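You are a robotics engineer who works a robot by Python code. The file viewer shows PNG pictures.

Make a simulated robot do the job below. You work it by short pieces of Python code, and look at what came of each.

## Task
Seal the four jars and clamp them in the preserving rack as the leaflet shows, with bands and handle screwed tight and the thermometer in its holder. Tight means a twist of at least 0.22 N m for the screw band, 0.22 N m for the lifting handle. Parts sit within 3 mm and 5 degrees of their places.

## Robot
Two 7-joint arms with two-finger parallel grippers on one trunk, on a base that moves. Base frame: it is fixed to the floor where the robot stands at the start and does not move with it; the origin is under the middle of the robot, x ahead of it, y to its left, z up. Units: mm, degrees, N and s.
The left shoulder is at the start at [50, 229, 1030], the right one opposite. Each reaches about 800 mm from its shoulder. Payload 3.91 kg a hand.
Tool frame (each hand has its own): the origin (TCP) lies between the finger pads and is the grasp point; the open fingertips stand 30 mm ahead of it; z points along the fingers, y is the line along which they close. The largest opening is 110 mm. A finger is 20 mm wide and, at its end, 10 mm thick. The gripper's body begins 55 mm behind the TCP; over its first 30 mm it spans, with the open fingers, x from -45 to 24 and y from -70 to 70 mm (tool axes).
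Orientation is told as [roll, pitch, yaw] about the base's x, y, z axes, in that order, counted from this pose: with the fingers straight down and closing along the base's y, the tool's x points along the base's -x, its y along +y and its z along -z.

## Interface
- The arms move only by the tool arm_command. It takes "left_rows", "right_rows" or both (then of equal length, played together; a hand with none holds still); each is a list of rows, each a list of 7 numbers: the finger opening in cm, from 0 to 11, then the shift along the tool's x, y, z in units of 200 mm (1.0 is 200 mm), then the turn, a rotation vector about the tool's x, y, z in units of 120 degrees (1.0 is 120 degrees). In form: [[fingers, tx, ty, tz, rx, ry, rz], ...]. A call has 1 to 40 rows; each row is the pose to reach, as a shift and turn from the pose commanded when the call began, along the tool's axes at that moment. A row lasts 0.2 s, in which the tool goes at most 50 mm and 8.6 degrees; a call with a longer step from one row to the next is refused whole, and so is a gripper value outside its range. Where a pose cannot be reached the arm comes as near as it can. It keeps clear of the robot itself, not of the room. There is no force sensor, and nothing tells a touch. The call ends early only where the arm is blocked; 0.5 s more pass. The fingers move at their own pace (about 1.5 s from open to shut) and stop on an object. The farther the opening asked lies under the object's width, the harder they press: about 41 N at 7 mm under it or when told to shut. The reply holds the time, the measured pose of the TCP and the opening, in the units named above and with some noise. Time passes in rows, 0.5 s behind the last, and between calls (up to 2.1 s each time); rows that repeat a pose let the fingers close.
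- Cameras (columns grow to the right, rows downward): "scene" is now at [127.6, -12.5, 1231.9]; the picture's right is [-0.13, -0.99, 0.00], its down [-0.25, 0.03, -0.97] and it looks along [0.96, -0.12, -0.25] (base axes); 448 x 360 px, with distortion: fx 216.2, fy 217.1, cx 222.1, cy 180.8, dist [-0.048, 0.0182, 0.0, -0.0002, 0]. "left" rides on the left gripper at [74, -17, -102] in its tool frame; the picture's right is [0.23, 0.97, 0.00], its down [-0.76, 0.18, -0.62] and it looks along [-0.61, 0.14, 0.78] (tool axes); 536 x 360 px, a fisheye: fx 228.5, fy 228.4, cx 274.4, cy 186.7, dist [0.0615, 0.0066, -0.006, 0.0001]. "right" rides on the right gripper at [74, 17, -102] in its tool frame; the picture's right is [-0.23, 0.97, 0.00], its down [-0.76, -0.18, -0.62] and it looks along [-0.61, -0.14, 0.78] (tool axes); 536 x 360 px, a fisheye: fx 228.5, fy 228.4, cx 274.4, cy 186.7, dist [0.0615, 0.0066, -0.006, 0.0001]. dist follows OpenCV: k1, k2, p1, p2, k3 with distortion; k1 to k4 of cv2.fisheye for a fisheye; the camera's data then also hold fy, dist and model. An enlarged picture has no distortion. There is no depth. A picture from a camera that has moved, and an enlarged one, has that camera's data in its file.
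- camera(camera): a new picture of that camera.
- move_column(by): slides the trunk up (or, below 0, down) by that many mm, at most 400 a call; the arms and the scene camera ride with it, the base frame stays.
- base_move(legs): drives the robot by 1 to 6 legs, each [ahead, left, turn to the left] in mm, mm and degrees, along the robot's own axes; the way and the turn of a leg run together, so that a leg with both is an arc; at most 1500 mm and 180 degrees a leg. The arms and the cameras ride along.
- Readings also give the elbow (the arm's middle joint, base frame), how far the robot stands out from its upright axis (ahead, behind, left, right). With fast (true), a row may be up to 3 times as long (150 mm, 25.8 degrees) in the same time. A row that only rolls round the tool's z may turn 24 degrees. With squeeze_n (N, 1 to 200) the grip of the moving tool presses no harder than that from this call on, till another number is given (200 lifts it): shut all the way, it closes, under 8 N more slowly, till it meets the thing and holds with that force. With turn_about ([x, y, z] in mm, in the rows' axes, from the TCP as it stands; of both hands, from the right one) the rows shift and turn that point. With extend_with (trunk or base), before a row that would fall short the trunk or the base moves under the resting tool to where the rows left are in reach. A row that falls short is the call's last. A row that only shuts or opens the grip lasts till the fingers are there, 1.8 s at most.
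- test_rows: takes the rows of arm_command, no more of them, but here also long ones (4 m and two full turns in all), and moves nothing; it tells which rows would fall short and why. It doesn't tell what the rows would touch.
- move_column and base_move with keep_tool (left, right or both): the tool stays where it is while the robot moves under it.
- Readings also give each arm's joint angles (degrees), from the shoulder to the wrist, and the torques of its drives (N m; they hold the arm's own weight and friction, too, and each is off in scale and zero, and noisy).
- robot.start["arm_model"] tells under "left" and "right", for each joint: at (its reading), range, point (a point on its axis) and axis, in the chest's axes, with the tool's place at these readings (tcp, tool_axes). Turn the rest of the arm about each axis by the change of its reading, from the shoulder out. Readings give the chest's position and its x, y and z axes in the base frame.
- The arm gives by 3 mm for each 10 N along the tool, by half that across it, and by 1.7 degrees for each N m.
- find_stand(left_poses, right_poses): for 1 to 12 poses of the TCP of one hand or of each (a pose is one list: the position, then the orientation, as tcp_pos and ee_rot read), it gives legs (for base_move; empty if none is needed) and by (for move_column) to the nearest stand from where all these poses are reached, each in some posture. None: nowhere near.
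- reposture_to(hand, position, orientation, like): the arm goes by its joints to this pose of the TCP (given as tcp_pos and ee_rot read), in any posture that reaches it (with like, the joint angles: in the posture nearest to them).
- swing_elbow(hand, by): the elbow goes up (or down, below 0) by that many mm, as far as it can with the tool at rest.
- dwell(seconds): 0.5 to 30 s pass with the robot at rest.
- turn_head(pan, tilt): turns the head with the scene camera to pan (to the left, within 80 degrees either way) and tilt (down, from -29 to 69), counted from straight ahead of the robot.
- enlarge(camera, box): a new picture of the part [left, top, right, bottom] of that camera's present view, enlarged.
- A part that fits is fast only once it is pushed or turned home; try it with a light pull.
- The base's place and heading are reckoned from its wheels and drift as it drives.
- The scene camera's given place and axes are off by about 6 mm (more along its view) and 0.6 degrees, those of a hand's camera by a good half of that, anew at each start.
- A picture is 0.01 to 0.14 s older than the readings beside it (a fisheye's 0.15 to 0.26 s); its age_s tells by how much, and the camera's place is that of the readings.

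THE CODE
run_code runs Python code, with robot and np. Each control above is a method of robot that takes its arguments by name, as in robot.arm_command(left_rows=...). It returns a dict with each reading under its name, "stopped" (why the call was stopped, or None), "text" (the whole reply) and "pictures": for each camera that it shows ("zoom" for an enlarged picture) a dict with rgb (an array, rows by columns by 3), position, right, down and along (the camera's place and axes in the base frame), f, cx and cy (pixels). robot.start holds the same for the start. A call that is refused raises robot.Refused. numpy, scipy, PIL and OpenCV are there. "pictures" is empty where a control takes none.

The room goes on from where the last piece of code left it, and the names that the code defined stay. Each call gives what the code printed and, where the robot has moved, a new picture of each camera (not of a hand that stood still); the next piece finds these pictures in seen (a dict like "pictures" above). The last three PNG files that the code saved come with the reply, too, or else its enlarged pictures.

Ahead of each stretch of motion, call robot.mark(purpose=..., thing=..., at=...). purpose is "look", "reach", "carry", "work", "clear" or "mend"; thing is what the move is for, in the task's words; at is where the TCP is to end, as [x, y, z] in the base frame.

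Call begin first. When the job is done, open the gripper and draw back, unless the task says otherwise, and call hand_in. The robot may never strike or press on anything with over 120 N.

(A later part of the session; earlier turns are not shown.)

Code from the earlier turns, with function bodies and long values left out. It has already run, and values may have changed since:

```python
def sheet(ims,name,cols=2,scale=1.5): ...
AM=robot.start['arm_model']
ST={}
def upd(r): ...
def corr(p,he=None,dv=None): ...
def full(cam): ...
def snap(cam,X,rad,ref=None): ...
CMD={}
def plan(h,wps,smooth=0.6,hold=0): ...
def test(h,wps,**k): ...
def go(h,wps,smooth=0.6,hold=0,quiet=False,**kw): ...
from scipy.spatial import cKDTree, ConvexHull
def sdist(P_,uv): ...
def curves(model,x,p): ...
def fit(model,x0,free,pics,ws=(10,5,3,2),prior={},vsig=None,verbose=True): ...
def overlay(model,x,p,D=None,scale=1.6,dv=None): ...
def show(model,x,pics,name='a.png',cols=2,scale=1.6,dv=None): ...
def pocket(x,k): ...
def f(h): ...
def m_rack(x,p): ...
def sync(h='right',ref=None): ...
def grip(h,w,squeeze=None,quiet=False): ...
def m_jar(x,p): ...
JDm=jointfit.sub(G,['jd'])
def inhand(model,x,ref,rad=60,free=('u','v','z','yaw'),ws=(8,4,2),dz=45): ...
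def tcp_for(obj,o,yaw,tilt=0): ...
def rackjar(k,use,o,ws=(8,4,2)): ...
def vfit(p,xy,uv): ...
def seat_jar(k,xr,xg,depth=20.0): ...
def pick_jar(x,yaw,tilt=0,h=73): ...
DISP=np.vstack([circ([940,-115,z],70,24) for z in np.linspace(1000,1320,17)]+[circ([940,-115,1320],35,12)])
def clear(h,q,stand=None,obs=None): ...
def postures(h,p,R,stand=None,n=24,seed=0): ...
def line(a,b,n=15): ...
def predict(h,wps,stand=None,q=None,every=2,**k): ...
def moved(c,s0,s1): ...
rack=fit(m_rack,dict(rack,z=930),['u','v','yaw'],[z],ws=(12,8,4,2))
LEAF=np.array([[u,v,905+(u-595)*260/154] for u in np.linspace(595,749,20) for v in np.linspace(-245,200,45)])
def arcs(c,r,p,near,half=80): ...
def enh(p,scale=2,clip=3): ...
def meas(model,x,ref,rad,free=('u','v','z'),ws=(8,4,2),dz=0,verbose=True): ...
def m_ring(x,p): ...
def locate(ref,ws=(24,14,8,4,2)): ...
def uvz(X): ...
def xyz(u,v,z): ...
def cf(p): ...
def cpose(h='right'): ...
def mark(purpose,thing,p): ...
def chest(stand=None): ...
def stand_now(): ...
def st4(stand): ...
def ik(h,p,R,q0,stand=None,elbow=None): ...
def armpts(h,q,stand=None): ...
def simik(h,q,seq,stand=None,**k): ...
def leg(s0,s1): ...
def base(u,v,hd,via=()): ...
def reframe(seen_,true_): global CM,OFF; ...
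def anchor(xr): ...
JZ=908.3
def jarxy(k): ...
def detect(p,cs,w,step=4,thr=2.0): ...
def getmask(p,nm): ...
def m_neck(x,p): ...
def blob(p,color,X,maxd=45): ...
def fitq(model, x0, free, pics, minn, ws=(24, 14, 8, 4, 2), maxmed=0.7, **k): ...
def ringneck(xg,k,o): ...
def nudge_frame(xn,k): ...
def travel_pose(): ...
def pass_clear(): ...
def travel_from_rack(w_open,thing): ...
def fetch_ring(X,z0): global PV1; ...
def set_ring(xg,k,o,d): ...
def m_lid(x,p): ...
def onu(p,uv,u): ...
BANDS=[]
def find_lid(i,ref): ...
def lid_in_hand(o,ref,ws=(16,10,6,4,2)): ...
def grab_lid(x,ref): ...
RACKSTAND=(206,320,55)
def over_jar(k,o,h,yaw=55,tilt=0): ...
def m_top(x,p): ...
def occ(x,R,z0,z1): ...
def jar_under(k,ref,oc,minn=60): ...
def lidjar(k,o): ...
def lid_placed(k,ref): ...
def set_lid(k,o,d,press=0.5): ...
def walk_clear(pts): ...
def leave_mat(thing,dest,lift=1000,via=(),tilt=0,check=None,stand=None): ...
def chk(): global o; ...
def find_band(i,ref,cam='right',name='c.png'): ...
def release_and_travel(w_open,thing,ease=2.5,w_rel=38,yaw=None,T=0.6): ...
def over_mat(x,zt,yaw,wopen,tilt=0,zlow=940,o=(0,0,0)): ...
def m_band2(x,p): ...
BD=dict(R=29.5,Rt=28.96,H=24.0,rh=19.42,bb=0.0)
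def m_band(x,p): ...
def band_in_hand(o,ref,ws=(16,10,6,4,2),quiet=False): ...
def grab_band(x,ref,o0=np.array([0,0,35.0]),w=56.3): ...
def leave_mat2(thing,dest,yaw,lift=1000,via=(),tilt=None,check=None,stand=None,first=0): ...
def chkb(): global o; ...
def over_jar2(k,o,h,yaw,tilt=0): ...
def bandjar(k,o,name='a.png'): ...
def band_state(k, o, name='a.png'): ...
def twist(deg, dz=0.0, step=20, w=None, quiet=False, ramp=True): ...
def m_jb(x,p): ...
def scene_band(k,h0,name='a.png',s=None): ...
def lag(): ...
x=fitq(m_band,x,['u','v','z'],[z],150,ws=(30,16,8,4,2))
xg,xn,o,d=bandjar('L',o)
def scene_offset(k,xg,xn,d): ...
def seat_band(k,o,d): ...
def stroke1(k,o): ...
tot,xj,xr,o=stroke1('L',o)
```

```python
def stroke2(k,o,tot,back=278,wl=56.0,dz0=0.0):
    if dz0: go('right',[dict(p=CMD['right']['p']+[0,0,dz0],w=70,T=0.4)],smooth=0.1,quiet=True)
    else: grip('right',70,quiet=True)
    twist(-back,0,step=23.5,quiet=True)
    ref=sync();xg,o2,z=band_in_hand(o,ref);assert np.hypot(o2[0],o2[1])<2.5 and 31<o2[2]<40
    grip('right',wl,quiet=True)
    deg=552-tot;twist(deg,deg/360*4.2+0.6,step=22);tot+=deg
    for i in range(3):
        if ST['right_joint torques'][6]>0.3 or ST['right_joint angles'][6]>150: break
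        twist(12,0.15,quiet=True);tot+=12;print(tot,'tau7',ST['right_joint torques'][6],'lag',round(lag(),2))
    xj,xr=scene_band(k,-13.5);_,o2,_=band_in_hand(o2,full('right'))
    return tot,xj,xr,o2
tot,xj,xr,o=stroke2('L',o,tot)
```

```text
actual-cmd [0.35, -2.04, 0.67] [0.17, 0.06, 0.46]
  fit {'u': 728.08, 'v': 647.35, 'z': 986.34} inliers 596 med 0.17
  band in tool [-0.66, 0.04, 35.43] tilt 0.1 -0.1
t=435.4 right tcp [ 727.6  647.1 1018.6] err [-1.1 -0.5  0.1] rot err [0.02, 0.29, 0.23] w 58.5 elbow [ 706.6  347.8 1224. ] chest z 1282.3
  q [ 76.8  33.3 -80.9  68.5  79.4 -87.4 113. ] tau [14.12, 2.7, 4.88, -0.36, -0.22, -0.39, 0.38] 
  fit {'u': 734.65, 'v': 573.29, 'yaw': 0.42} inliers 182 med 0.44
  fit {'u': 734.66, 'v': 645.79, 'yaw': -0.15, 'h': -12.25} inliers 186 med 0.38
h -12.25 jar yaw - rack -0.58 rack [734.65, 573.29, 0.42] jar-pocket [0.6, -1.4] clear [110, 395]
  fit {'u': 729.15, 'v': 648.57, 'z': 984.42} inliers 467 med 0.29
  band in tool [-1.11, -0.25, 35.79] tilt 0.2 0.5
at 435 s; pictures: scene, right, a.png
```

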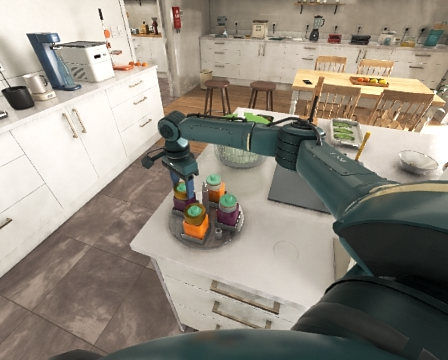

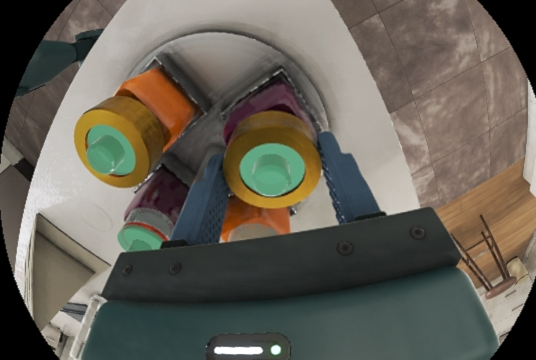

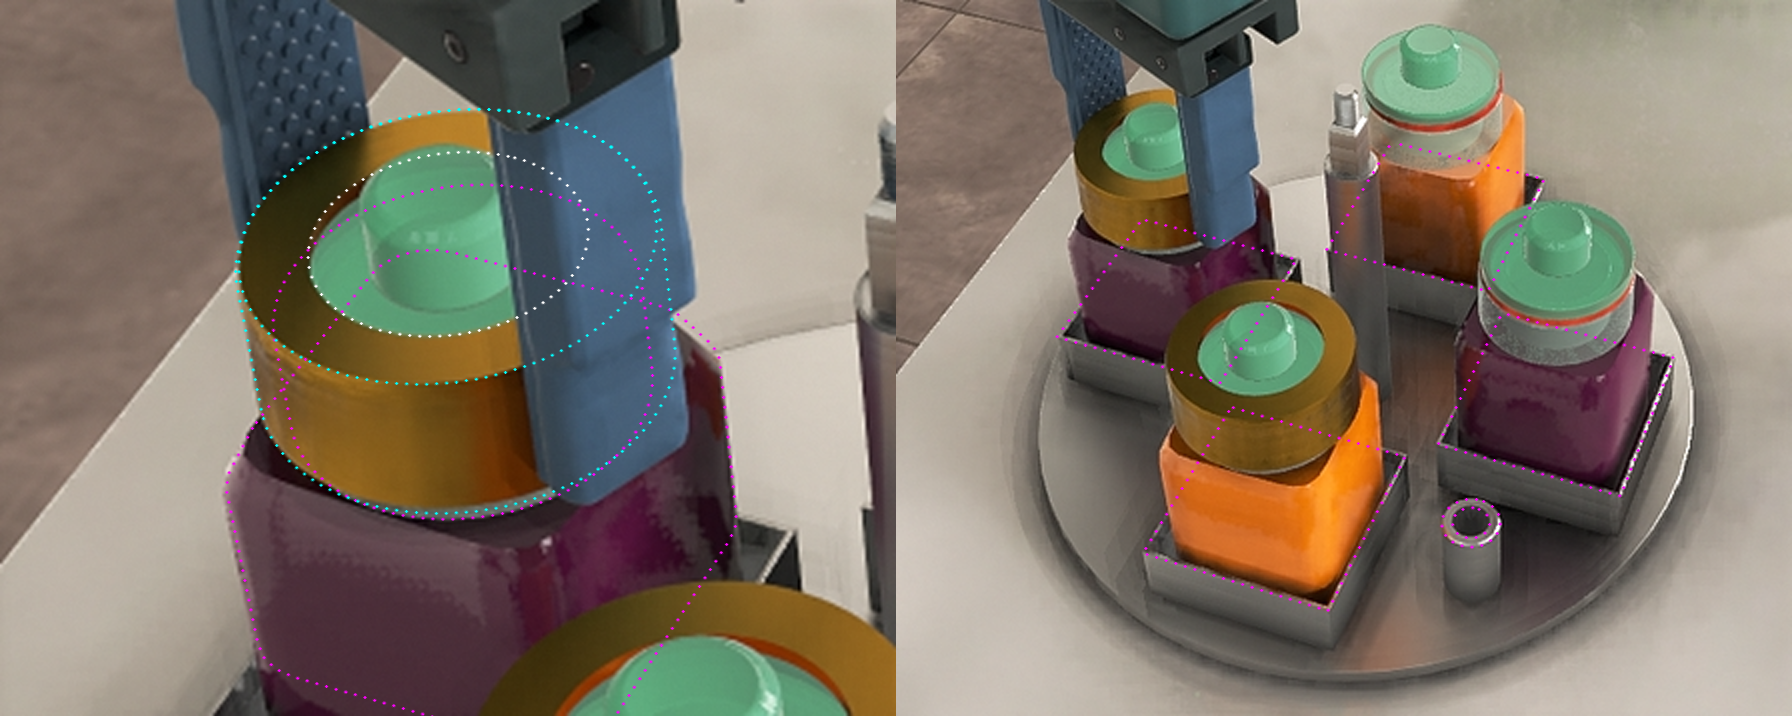

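```python
def scene_band(k,h0,name='a.png'):
    rs=full('scene');C=jarxy(k)
    zr=snap('scene',[rack['u'],rack['v'],935],125,rs);zr['use']='RNLF'
    xr=fitq(m_rack,rack,['u','v','yaw'],[zr],40,ws=(14,10,6,3,2),maxmed=1.2)
    P=pocket(xr,k);s=snap('scene',[*P,985],50,rs);best=None
    for y0 in (-5.5,-2.5,0.5):
        for dh in (-1,1):
            try: x=fit(m_jb,dict(JDm,u=P[0],v=P[1],z=JZ,yaw=xr['yaw']+y0,h=h0+dh),['u','v','yaw','h'],[s],ws=(10,6,3,2),verbose=False)
            except Exception: continue
            rr=[np.abs(sdist(P_,f['uv'])) if len(P_) else np.zeros(0) for f,P_ in zip(curves(m_jb,x,corr(s)),fit.D[0])]
            sc=sum(np.exp(-(r/0.6)**2).sum()*(2 if i<2 else 1) for i,r in enumerate(rr))
            if best is None or sc>best[0]: best=(sc,x)
    x=best[1]
    print('score',round(best[0]),'h',round(x['h'],2),'jar yaw - rack',round(x['yaw']-xr['yaw'],2),'rack',[round(xr[a],2) for a in('u','v','yaw')],'jar-pocket',np.round(np.array([x['u'],x['v']])-pocket(xr,k),1).tolist(),'clear',clear('right',ST['right_joint angles']))
    sheet([overlay(m_jb,x,s,scale=2),overlay(m_rack,xr,zr,scale=2)],name,scale=1);return x,xr
def tighten(k,xr0):
    grip('right',52.3,quiet=True)
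    for i in range(5):
        twist(3,0.0,quiet=True);t7=ST['right_joint torques'][6]
        print('tau7',t7,'lag',round(lag(),2),'q7',ST['right_joint angles'][6],'w',ST['right_width'])
        xj,xr=scene_band(k,-13)
        if t7>0.56 or abs(xr['yaw']-xr0['yaw'])>0.8: break
    return xj,xr
xj,xr=tighten('L',xr)
```

```text
tau7 0.44 lag 0.23 q7 115.8 w 58.3
  fit {'u': 734.59, 'v': 573.32, 'yaw': 0.46} inliers 181 med 0.44
score 167 h -12.27 jar yaw - rack -1.6 rack [734.59, 573.32, 0.46] jar-pocket [0.4, -1.3] clear [111, 396]
tau7 0.39 lag 0.33 q7 118.9 w 57.5
  fit {'u': 734.65, 'v': 573.17, 'yaw': 0.44} inliers 175 med 0.41
score 181 h -12.33 jar yaw - rack -2.2 rack [734.65, 573.17, 0.44] jar-pocket [-0.0, -1.2] clear [110, 395]
tau7 0.3 lag 0.23 q7 121.8 w 57.1
  fit {'u': 734.6, 'v': 573.27, 'yaw': 0.46} inliers 172 med 0.43
score 169 h -12.34 jar yaw - rack -2.35 rack [734.6, 573.27, 0.46] jar-pocket [-0.1, -1.2] clear [110, 395]
tau7 0.57 lag 0.73 q7 124.5 w 57.0
  fit {'u': 734.59, 'v': 573.14, 'yaw': 0.44} inliers 181 med 0.39
score 162 h -12.31 jar yaw - rack -2.8 rack [734.59, 573.14, 0.44] jar-pocket [-0.2, -1.2] clear [110, 394]
at 439 s; pictures: scene, right, a.png
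```

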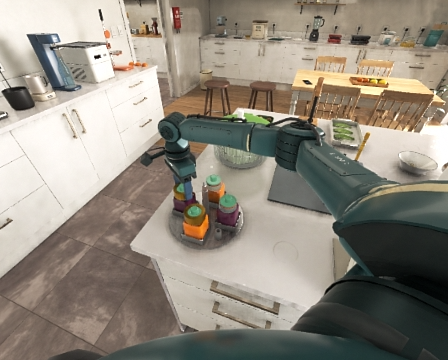

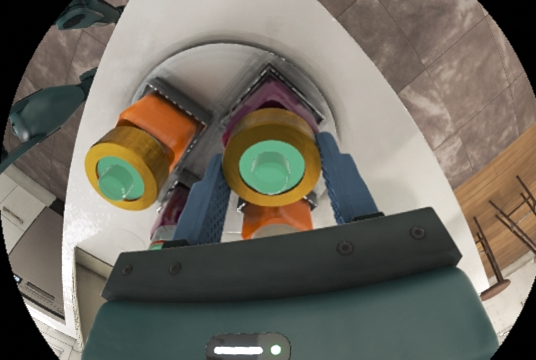

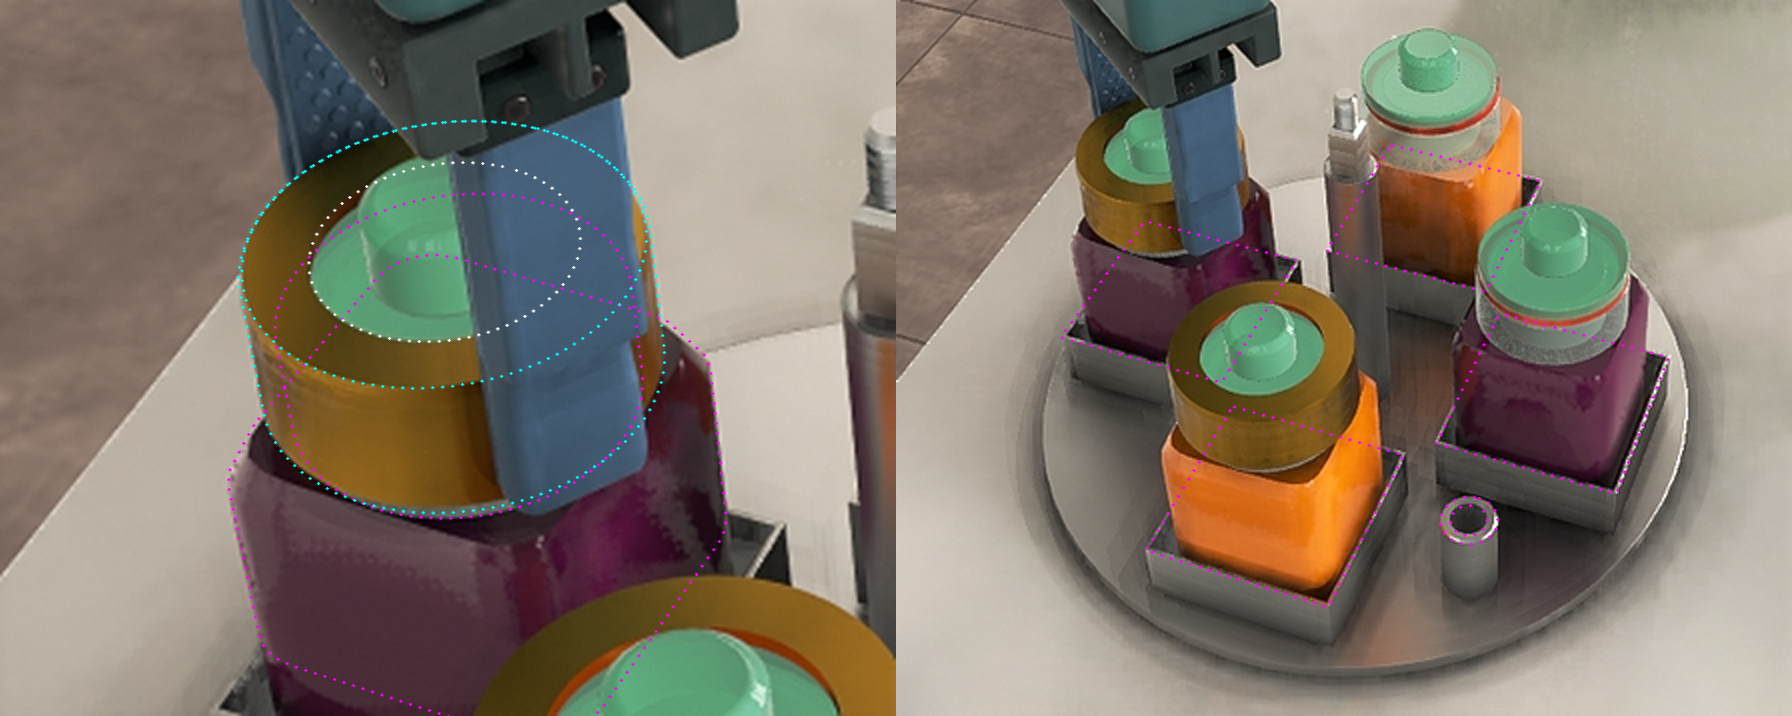

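```python
twist(-4.5,0.0,quiet=True)
print('tau',ST['right_joint torques'],'lag',round(lag(),2),'q7',ST['right_joint angles'][6])
xj,xr=scene_band('L',-13)
S=band_state('L',o,name='b.png')
```

```text
tau [14.0, 1.26, 5.36, -0.16, 0.25, 0.01, 0.05] lag -0.37 q7 121.0
  fit {'u': 734.59, 'v': 573.15, 'yaw': 0.42} inliers 185 med 0.44
score 178 h -12.29 jar yaw - rack 0.8 rack [734.59, 573.15, 0.42] jar-pocket [-0.2, -1.5] clear [110, 394]
  fit {'u': 728.94, 'v': 648.6, 'z': 983.39} inliers 548 med 0.16
  band in tool [0.84, -0.08, 35.37] tilt 0.1 0.1
  fit {'u': 730.47, 'v': 575.2, 'z': 930.74, 'yaw': 1.24} inliers 235 med 0.17
  fit {'yaw': 1.4} inliers 69 med 0.67
band over seat -12.1 band - pocket [0.06, -0.51] jar yaw - rack 0.16 tool yaw - cmd -0.3
at 439 s; pictures: scene, right, a.png, b.png
```

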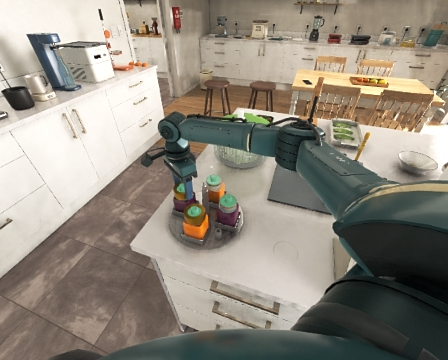

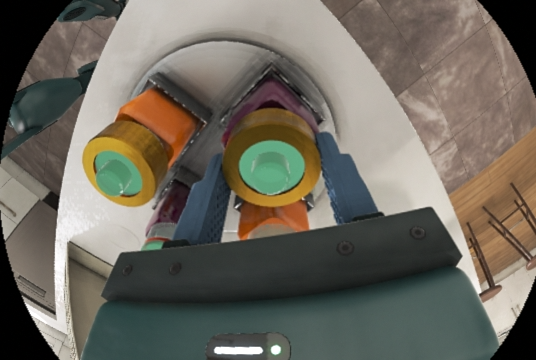

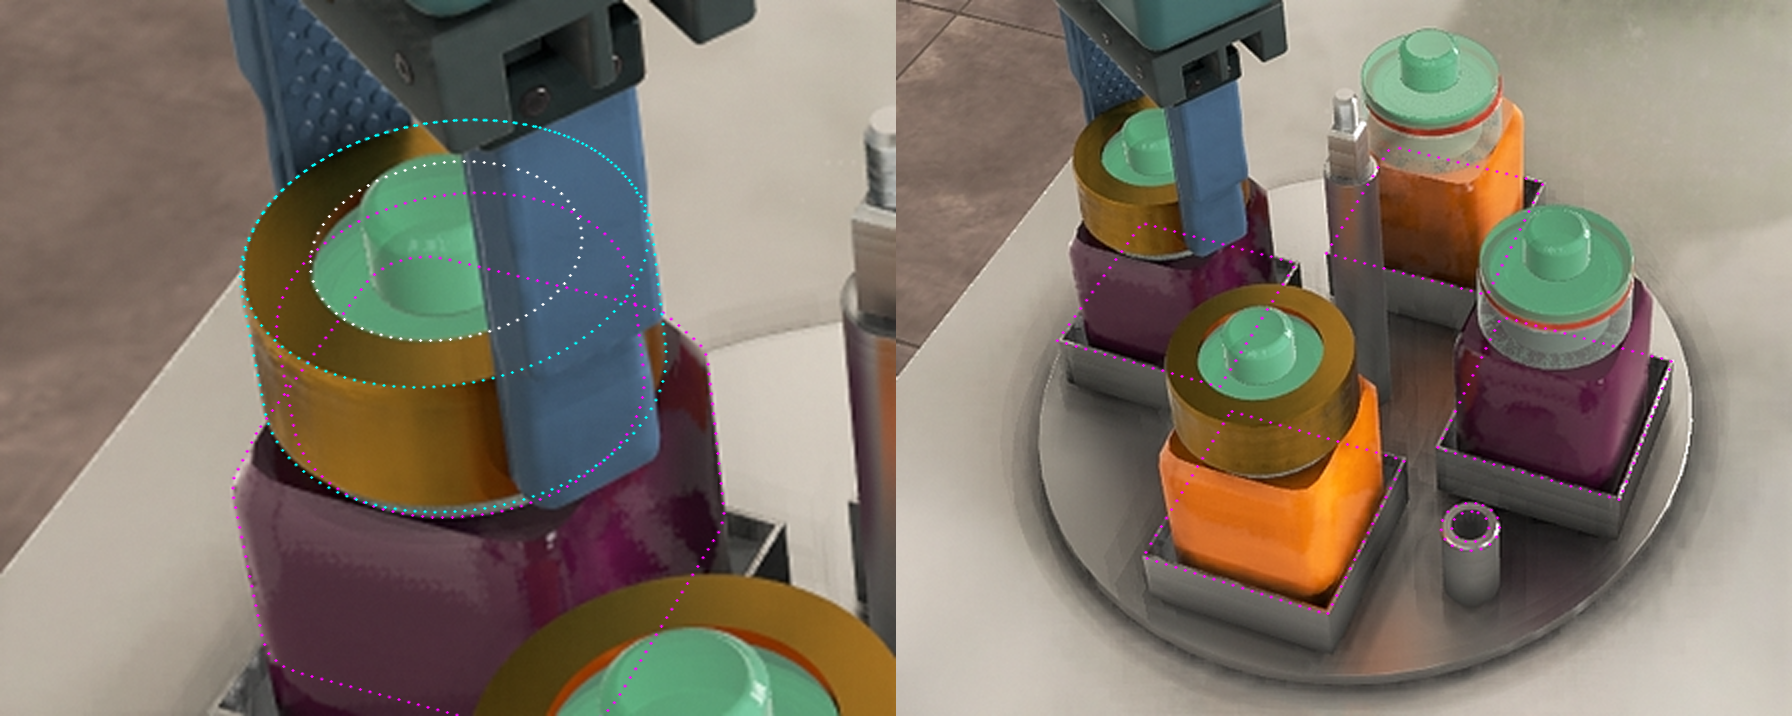

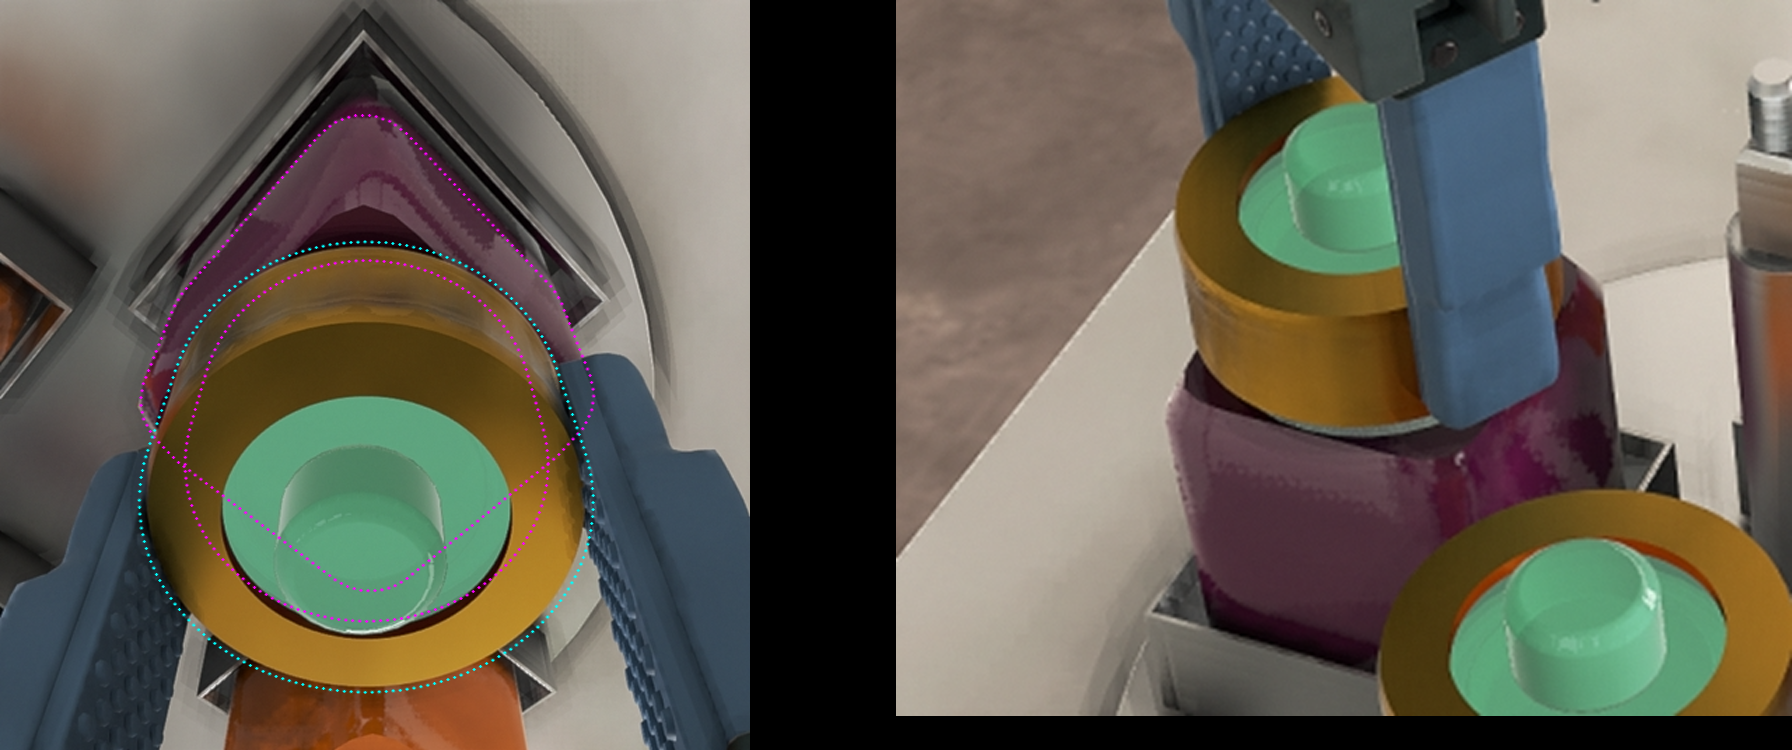

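```python
ref=S['ref'];xr_=S['xr'];P=pocket(xr_,'N');z=snap('right',[*P,992],46,ref)
xN=fitq(m_band,dict(BD,u=P[0],v=P[1],z=983),['u','v','z'],[z],150,ws=(20,12,8,4,2))
print('N over seat',round(xN['z']-xr_['z']-64.75,2),'off pocket',np.round(np.array([xN['u'],xN['v']])-P,2))
xj,xr=scene_band('N',-13,name='b.png')
rl=full('left');zl=snap('left',[*pocket(rack,'N'),985],48,rl);zl2=snap('left',[*pocket(rack,'L'),985],48,rl)
sheet([overlay(m_band,xN,z,scale=1),zl,zl2],'a.png',cols=3,scale=1.2)
```

```text
fit {'u': 656.89, 'v': 572.56, 'z': 983.18} inliers 490 med 0.2
N over seat -12.31 off pocket [ 0.3 -1.1]
  fit {'u': 734.6, 'v': 573.15, 'yaw': 0.41} inliers 183 med 0.44
score 330 h -14.83 jar yaw - rack 0.04 rack [734.6, 573.15, 0.41] jar-pocket [2.2, 0.3] clear [110, 394]
at 439 s; pictures: b.png, a.png
```

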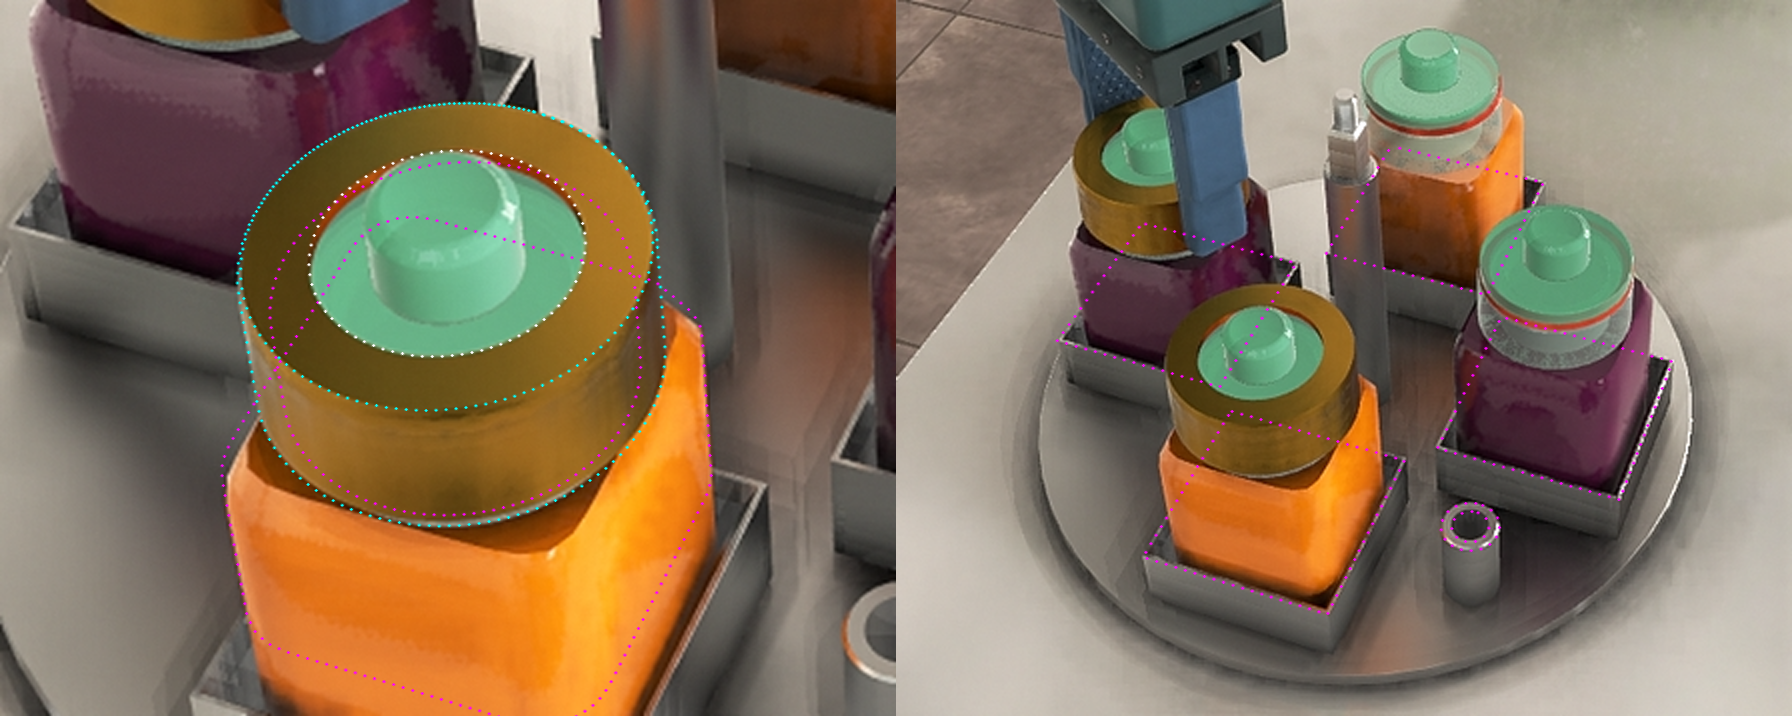

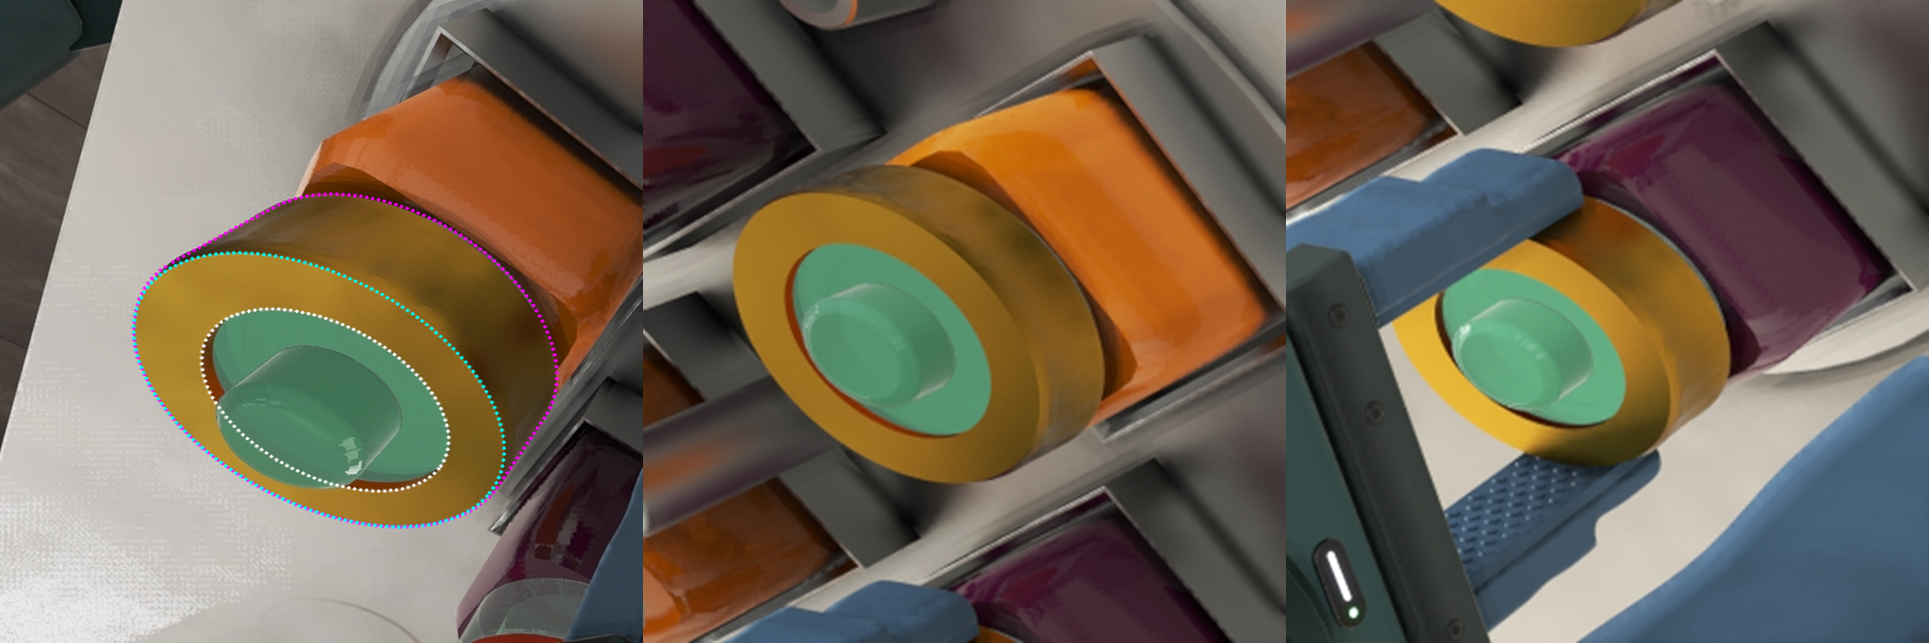

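```python
release_and_travel(74,'screw band on the left jar',ease=0.5,w_rel=74,yaw=70,T=0.5)
mark('reach','third screw band',[*BANDS[1],941])
base(208,-425,57)
ref=sync()
xb,p=find_band(1,ref,'scene');sheet([overlay(m_band,xb,p,scale=1)],'c.png',cols=1,scale=1)
tgt=(xb['u']-6-814,xb['v']-5,75);print(tgt);walk_clear([tgt])
```

```text
rows 18 min clearance [ 70 307] at row [16 16] max err 0.0 end q [ 85.   50.1 -77.3 113.8  90.6 -99.4  48.3] end clear [ 70 307]
clearance on the walk [49 58]
stand [ 205.2 -425.1   56.9] 
actual-cmd [-1.76, 0.21, -0.52] [-0.06, -0.05, -0.22]
blob (np.float64(7.530423137406942), array([1091.6, -487.2,  922. ]), 46.87681198120117)
  fit {'u': 1096.41, 'v': -487.93} inliers 324 med 0.29
reach 672 drift [-2.8, -0.8]
(276.4140566827823, -492.93095532032294, 75)
walk clearance [[73, 145]]
at 449 s; pictures: scene, right, left, c.png
```

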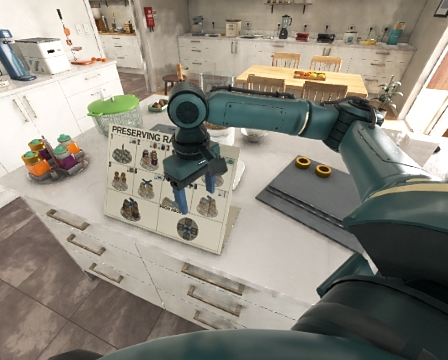

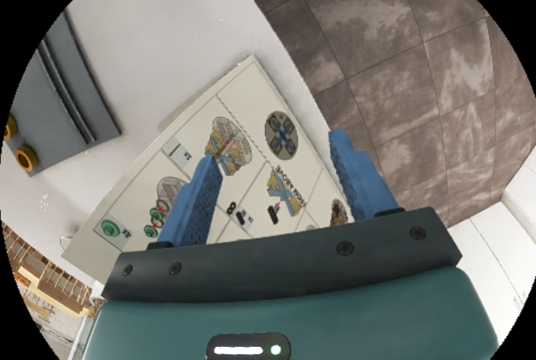

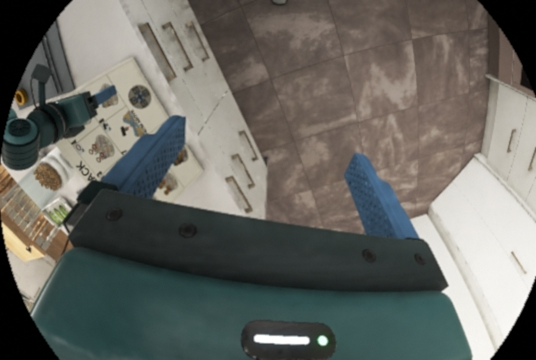

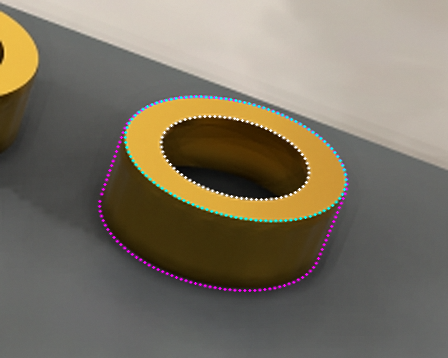

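```python
base(*tgt)
ref=sync();xb,p=find_band(1,ref,'scene')
x=dict(xb,u=xb['u']-6,v=xb['v']+1.5)
over_mat(x,976,150,74,zlow=938)
ref=sync();z=snap('right',[x['u'],x['v'],920],46,ref)
x=fitq(m_band,x,['u','v','z'],[z],150,ws=(30,16,8,4,2));show(m_band,x,[z],cols=1)
```

```text
stand [ 275.  -492.2   75.5] 
actual-cmd [2.25, -0.65, 0.2] [-0.03, -0.11, 0.07]
blob None
Traceback (most recent call last):
  File "code147", line 2, in <module>
    ref=sync();xb,p=find_band(1,ref,'scene')
                    ~~~~~~~~~^^^^^^^^^^^^^^^
  File "code111", line 3, in find_band
    p=snap(cam,[*BANDS[i],920],50,r);X=blob(p,'gold',[*BANDS[i],922],42)
                                       ~~~~^^^^^^^^^^^^^^^^^^^^^^^^^^^^^
  File "code71", line 9, in blob
    print('blob',best);return best[1]
                              ~~~~^^^
TypeError: 'NoneType' object is not subscriptable
at 450 s; pictures: scene, right, left, 958_zoom.png
```

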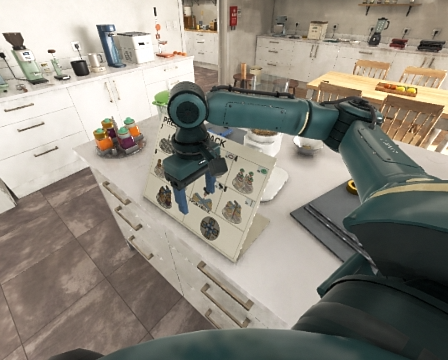

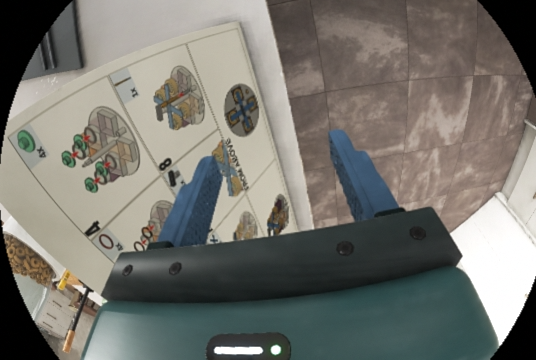

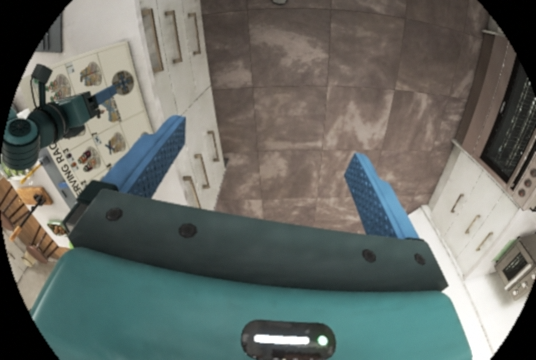

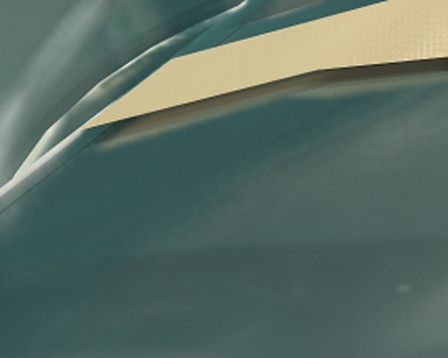

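```python
x=dict(xb,u=xb['u']-6,v=xb['v']+1.5);print(x)
over_mat(x,976,150,74,zlow=938)
ref=sync();z=snap('right',[x['u'],x['v'],920],46,ref)
x=fitq(m_band,x,['u','v','z'],[z],150,ws=(30,16,8,4,2));show(m_band,x,[z],cols=1)
```

```text
{'R': 29.5, 'Rt': 28.96, 'H': 24.0, 'rh': 19.42, 'bb': 0.0, 'u': 1090.4140566827823, 'v': -486.43095532032294, 'z': 906}
rows 25 min clearance [ 71 159] at row [7 0] max err 90.1 end q [ 101.5   86.3 -146.9   35.3  130.   -66.3 -134.6] end clear [255 261]
right hand would fall short: row 6, 7, 8, 9, 10, 11 (row 6: joint 4 at its end (1 is at the shoulder); short by 23.0 mm and 1.0 degrees; another posture of the arm reaches the last pose; with extend_with the robot looks for a place from which the rows are in reach)
Traceback (most recent call last):
  File "code148", line 2, in <module>
    over_mat(x,976,150,74,zlow=938)
    ~~~~~~~~^^^^^^^^^^^^^^^^^^^^^^^
  File "code118", line 7, in over_mat
    n,txt=test('right',w+[dict(p=[T[0],T[1],zlow])]);print(txt);assert 'every row' in txt
                                                                       ^^^^^^^^^^^^^^^^^^
AssertionError
at 450 s; pictures: scene
```

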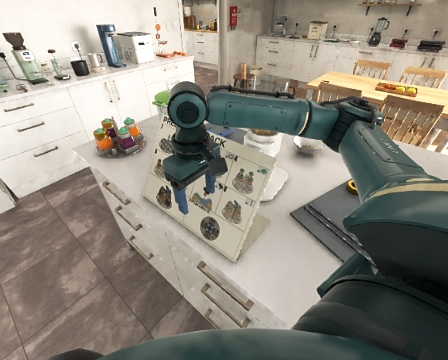

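```python
LT=cKDTree(LEAF);DT=cKDTree(DISP)
def hand_clear(seq,tree=None,extra=None):
    # fingers, held band and gripper body as points with 6 mm radius
    pts=[[sx*10,sy*y,zz] for sx in(-1,1) for sy in(-1,1) for y,zz in((47,31),(55,0),(55,-50),(20,31))]+[[xx,yy,zz] for xx in(-45,24) for yy in(-70,0,70) for zz in(-55,-85,-120)]+[[30*np.cos(a),30*np.sin(a),38] for a in np.arange(8)*np.pi/4]+[[95,20,-100],[70,20,-90]]
    pts=np.array(pts,float)
    if extra is not None: pts=np.vstack([pts,extra])
    return min((tree or LT).query(s['p']+pts@s['R'].T)[0].min() for s in seq)
def evalpath(w,q=None):
    seq=plan('right',w);oo=simik('right',ST['right_joint angles'] if q is None else q,seq,None)
    cl=np.array([clear('right',q_) for q_,e in oo])
    return dict(rows=len(seq),arm=cl.min(0).tolist(),hand=round(hand_clear(seq)),err=round(max(e for q_,e in oo),1),j4=round(max(q_[3] for q_,e in oo)),j7=round(min(q_[6] for q_,e in oo)))
print(AM['right']['range'],CMD['right']['p'],CMD['right']['yaw'],LEAF.min(0),LEAF.max(0))
T=np.array([x['u'],x['v'],976])
for a,b in [((640,-240,1170),(740,-330,1160)),((630,-250,1150),(730,-340,1140)),((620,-230,1190),(760,-320,1190)),((640,-260,1160),(760,-350,1130))]:
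    w=[dict(p=a,yaw=100),dict(p=b,yaw=112),dict(p=[T[0]-60,T[1]+20,1045],yaw=142),dict(p=T+[0,0,25],yaw=150,v=150),dict(p=T,v=90)]
    print(a,b,evalpath(w))
```

```text
[[-66.0, 170.0], [-23.0, 147.0], [-147.0, 147.0], [2.0, 144.0], [-164.0, 164.0], [-115.0, 115.0], [-172.0, 172.0]] [ 571.5 -142.4 1129.7] 90.42798897540497 [ 595. -245.  905.] [ 749.  200. 1165.]
(640, -240, 1170) (740, -330, 1160) {'rows': 23, 'arm': [44, 140], 'hand': 15, 'err': 0.0, 'j4': 131, 'j7': -133}
(630, -250, 1150) (730, -340, 1140) {'rows': 23, 'arm': [39, 149], 'hand': 18, 'err': 0.0, 'j4': 135, 'j7': -133}
(620, -230, 1190) (760, -320, 1190) {'rows': 23, 'arm': [60, 127], 'hand': 16, 'err': 0.0, 'j4': 128, 'j7': -133}
(640, -260, 1160) (760, -350, 1130) {'rows': 23, 'arm': [35, 147], 'hand': 18, 'err': 0.0, 'j4': 133, 'j7': -133}
at 450 s; pictures: none, as the robot has not moved
```

```python
for a,b in [((600,-200,1200),(770,-310,1240)),((600,-250,1180),(740,-350,1200)),((610,-270,1190),(760,-360,1190)),((610,-220,1215),(780,-330,1225)),((600,-280,1170),(720,-370,1170))]:
    w=[dict(p=a,yaw=100),dict(p=b,yaw=112),dict(p=[T[0]-60,T[1]+20,1045],yaw=142),dict(p=T+[0,0,25],yaw=150,v=150),dict(p=T,v=90)]
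    print(a,b,evalpath(w),test('right',w+[dict(p=T-[0,0,38])])[1][:150])
```

```text
(600, -200, 1200) (770, -310, 1240) {'rows': 24, 'arm': [82, 115], 'hand': 29, 'err': 0.0, 'j4': 123, 'j7': -133} every row is in reach
(600, -250, 1180) (740, -350, 1200) {'rows': 24, 'arm': [81, 153], 'hand': 44, 'err': 0.0, 'j4': 134, 'j7': -133} every row is in reach
(610, -270, 1190) (760, -360, 1190) {'rows': 24, 'arm': [79, 155], 'hand': 49, 'err': 0.0, 'j4': 135, 'j7': -133} every row is in reach
(610, -220, 1215) (780, -330, 1225) {'rows': 24, 'arm': [82, 125], 'hand': 30, 'err': 0.0, 'j4': 125, 'j7': -133} every row is in reach
(600, -280, 1170) (720, -370, 1170) {'rows': 24, 'arm': [81, 159], 'hand': 62, 'err': 0.0, 'j4': 141, 'j7': -133} every row is in reach
at 450 s; pictures: scene
```

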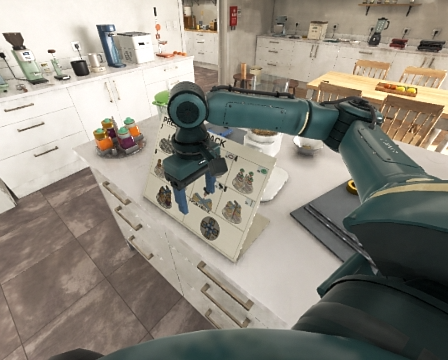

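```python
w=[dict(p=(610,-270,1188),yaw=100),dict(p=(755,-362,1185),yaw=112),dict(p=[T[0]-60,T[1]+20,1045],yaw=142),dict(p=T+[0,0,25],yaw=150,v=150),dict(p=T,v=90)]
print(evalpath(w));go('right',w)
ref=sync();z=snap('right',[x['u'],x['v'],920],46,ref)
x=fitq(m_band,x,['u','v','z'],[z],150,ws=(30,16,8,4,2));show(m_band,x,[z],cols=1)
```

```text
{'rows': 24, 'arm': [78, 157], 'hand': 49, 'err': 0.0, 'j4': 136, 'j7': -133}
t=456.1 right tcp [1089.4 -487.3  975.8] err [-1.  -0.9 -0.2] rot err [-0.1, 0.02, 0.14] w 73.8 elbow [ 816.8 -551.8 1271.4] chest z 1284.9
  q [  75.    88.  -113.7   36.5  122.3  -67.8 -132.3] tau [2.27, 3.8, 2.52, -3.97, 0.14, -0.02, 0.13] 
actual-cmd [-1.06, 0.95, 1.09] [-0.06, 0.13, 0.04]
  fit {'u': 1089.08, 'v': -483.05, 'z': 907.01} inliers 580 med 0.09
at 456 s; pictures: scene, right, a.png
```

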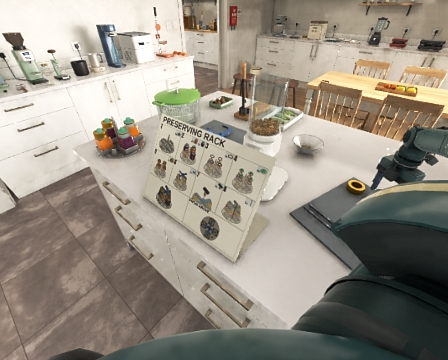

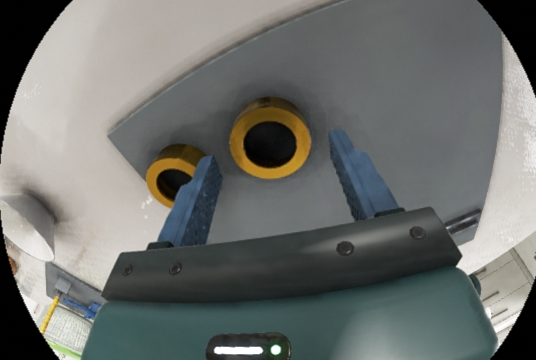

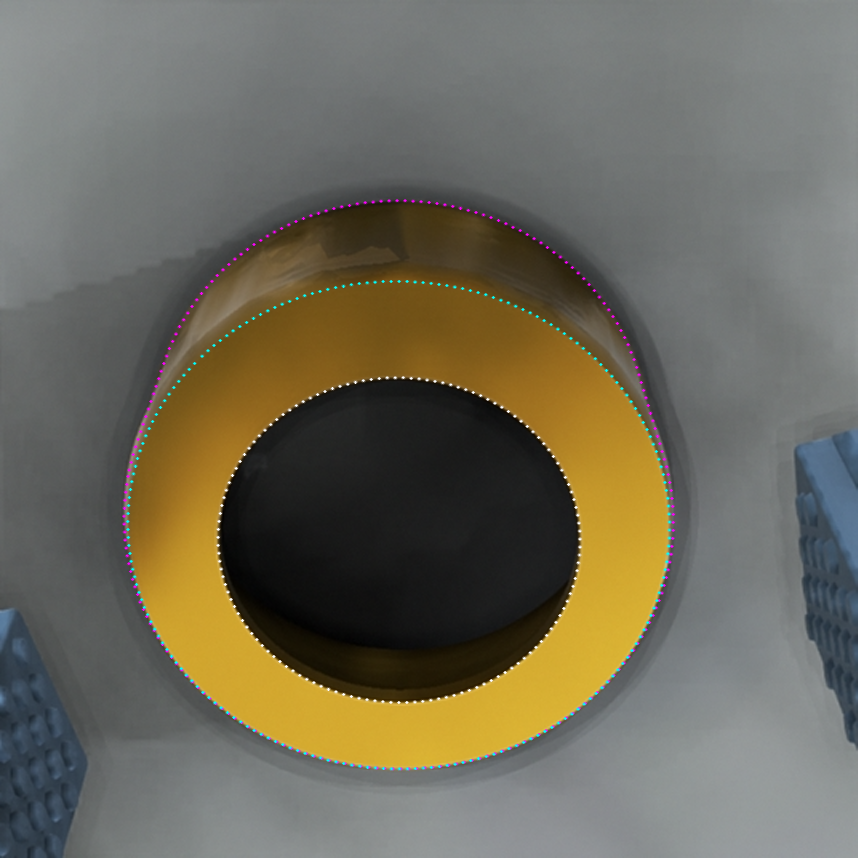

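```python
xB0=dict(x,u=x['u']+BANDS[0][0]-BANDS[1][0],v=x['v']+BANDS[0][1]-BANDS[1][1])
xg,o=grab_band(x,ref,o0=np.array([0,0,34.5]),w=55.5)
assert 31.5<o[2]<39 and abs(o[0])<2
def leave_far(thing,dest,yaw,check,via,tilt=0,stand=None,arc=((755,-362,1185),(610,-270,1188))):
    mark('carry',thing,dest);stand=stand or RACKSTAND
    c=CMD['right']['p'];tp,yw=travel_pose();y0=CMD['right']['yaw'];yaw=yaw+yw-55;f=lambda a:y0+(yaw-y0)*a
    w=[dict(p=[c[0],c[1],990],v=90),dict(p=[c[0]-70,c[1]+15,1050],yaw=f(.15)),dict(p=arc[0],yaw=f(.55)),dict(p=arc[1],yaw=f(.8),tilt=tilt),dict(p=tp,yaw=yaw)]
    e=evalpath(w);n,txt=test('right',w);print(e,txt);assert min(e['arm'])>35 and e['hand']>30 and 'every row' in txt
    go('right',w,quiet=True)
    if check: check()
    if walk_clear(list(via)+[stand])<42:
        upd(robot.swing_elbow(hand='right',by=50));assert walk_clear(list(via)+[stand])>42
    base(*stand,via=via)
    return sync()
ref=leave_far('third screw band',[*jarxy('F'),1018],195,chkb,[(206,-420,57)])
xr,z=locate(ref);sheet([overlay(m_rack,xr,z,scale=1.5)],'b.png',cols=1,scale=1)
```

```text
t=458.1 right tcp [1089.9 -483.3  939.5] err [ 0.8 -0.3 -2. ] rot err [-0.09, 0.04, 0.1] w 57.7 elbow [ 817.5 -526.8 1248.4] chest z 1284.9
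  q [  63.6   81.7 -116.1   29.3  136.9  -63.8 -137.5] tau [2.94, 7.03, 1.71, -4.91, 0.12, 0.06, 0.1] 
actual-cmd [2.23, 0.51, -1.37] [-0.19, 0.01, -0.07]
  fit {'u': 1091.21, 'v': -482.48, 'z': 906.34} inliers 552 med 0.11
  band in tool [-0.18, -0.04, 33.81] tilt -0.1 -0.1
{'rows': 25, 'arm': [76, 157], 'hand': 51, 'err': 0.0, 'j4': 136, 'j7': -138} every row is in reach
  fit {'u': 567.96, 'v': -145.87, 'z': 1097.11} inliers 560 med 0.12
  band in tool [-0.23, -0.08, 33.75] tilt -0.0 0.0
walk clearance [[69, 145], [39, 66]]
walk clearance [[70, 147], [68, 65]]
stand [213.3 306.5  54.1] 
actual-cmd [-3.06, -1.67, 1.64] [0.0, -0.12, 0.15]
u=722.32(0.12) v=573.66(0.14) yaw=0.87(0.09) | n=296 med=0.45px
at 470 s; pictures: scene, right, left, a.png, b.png
```

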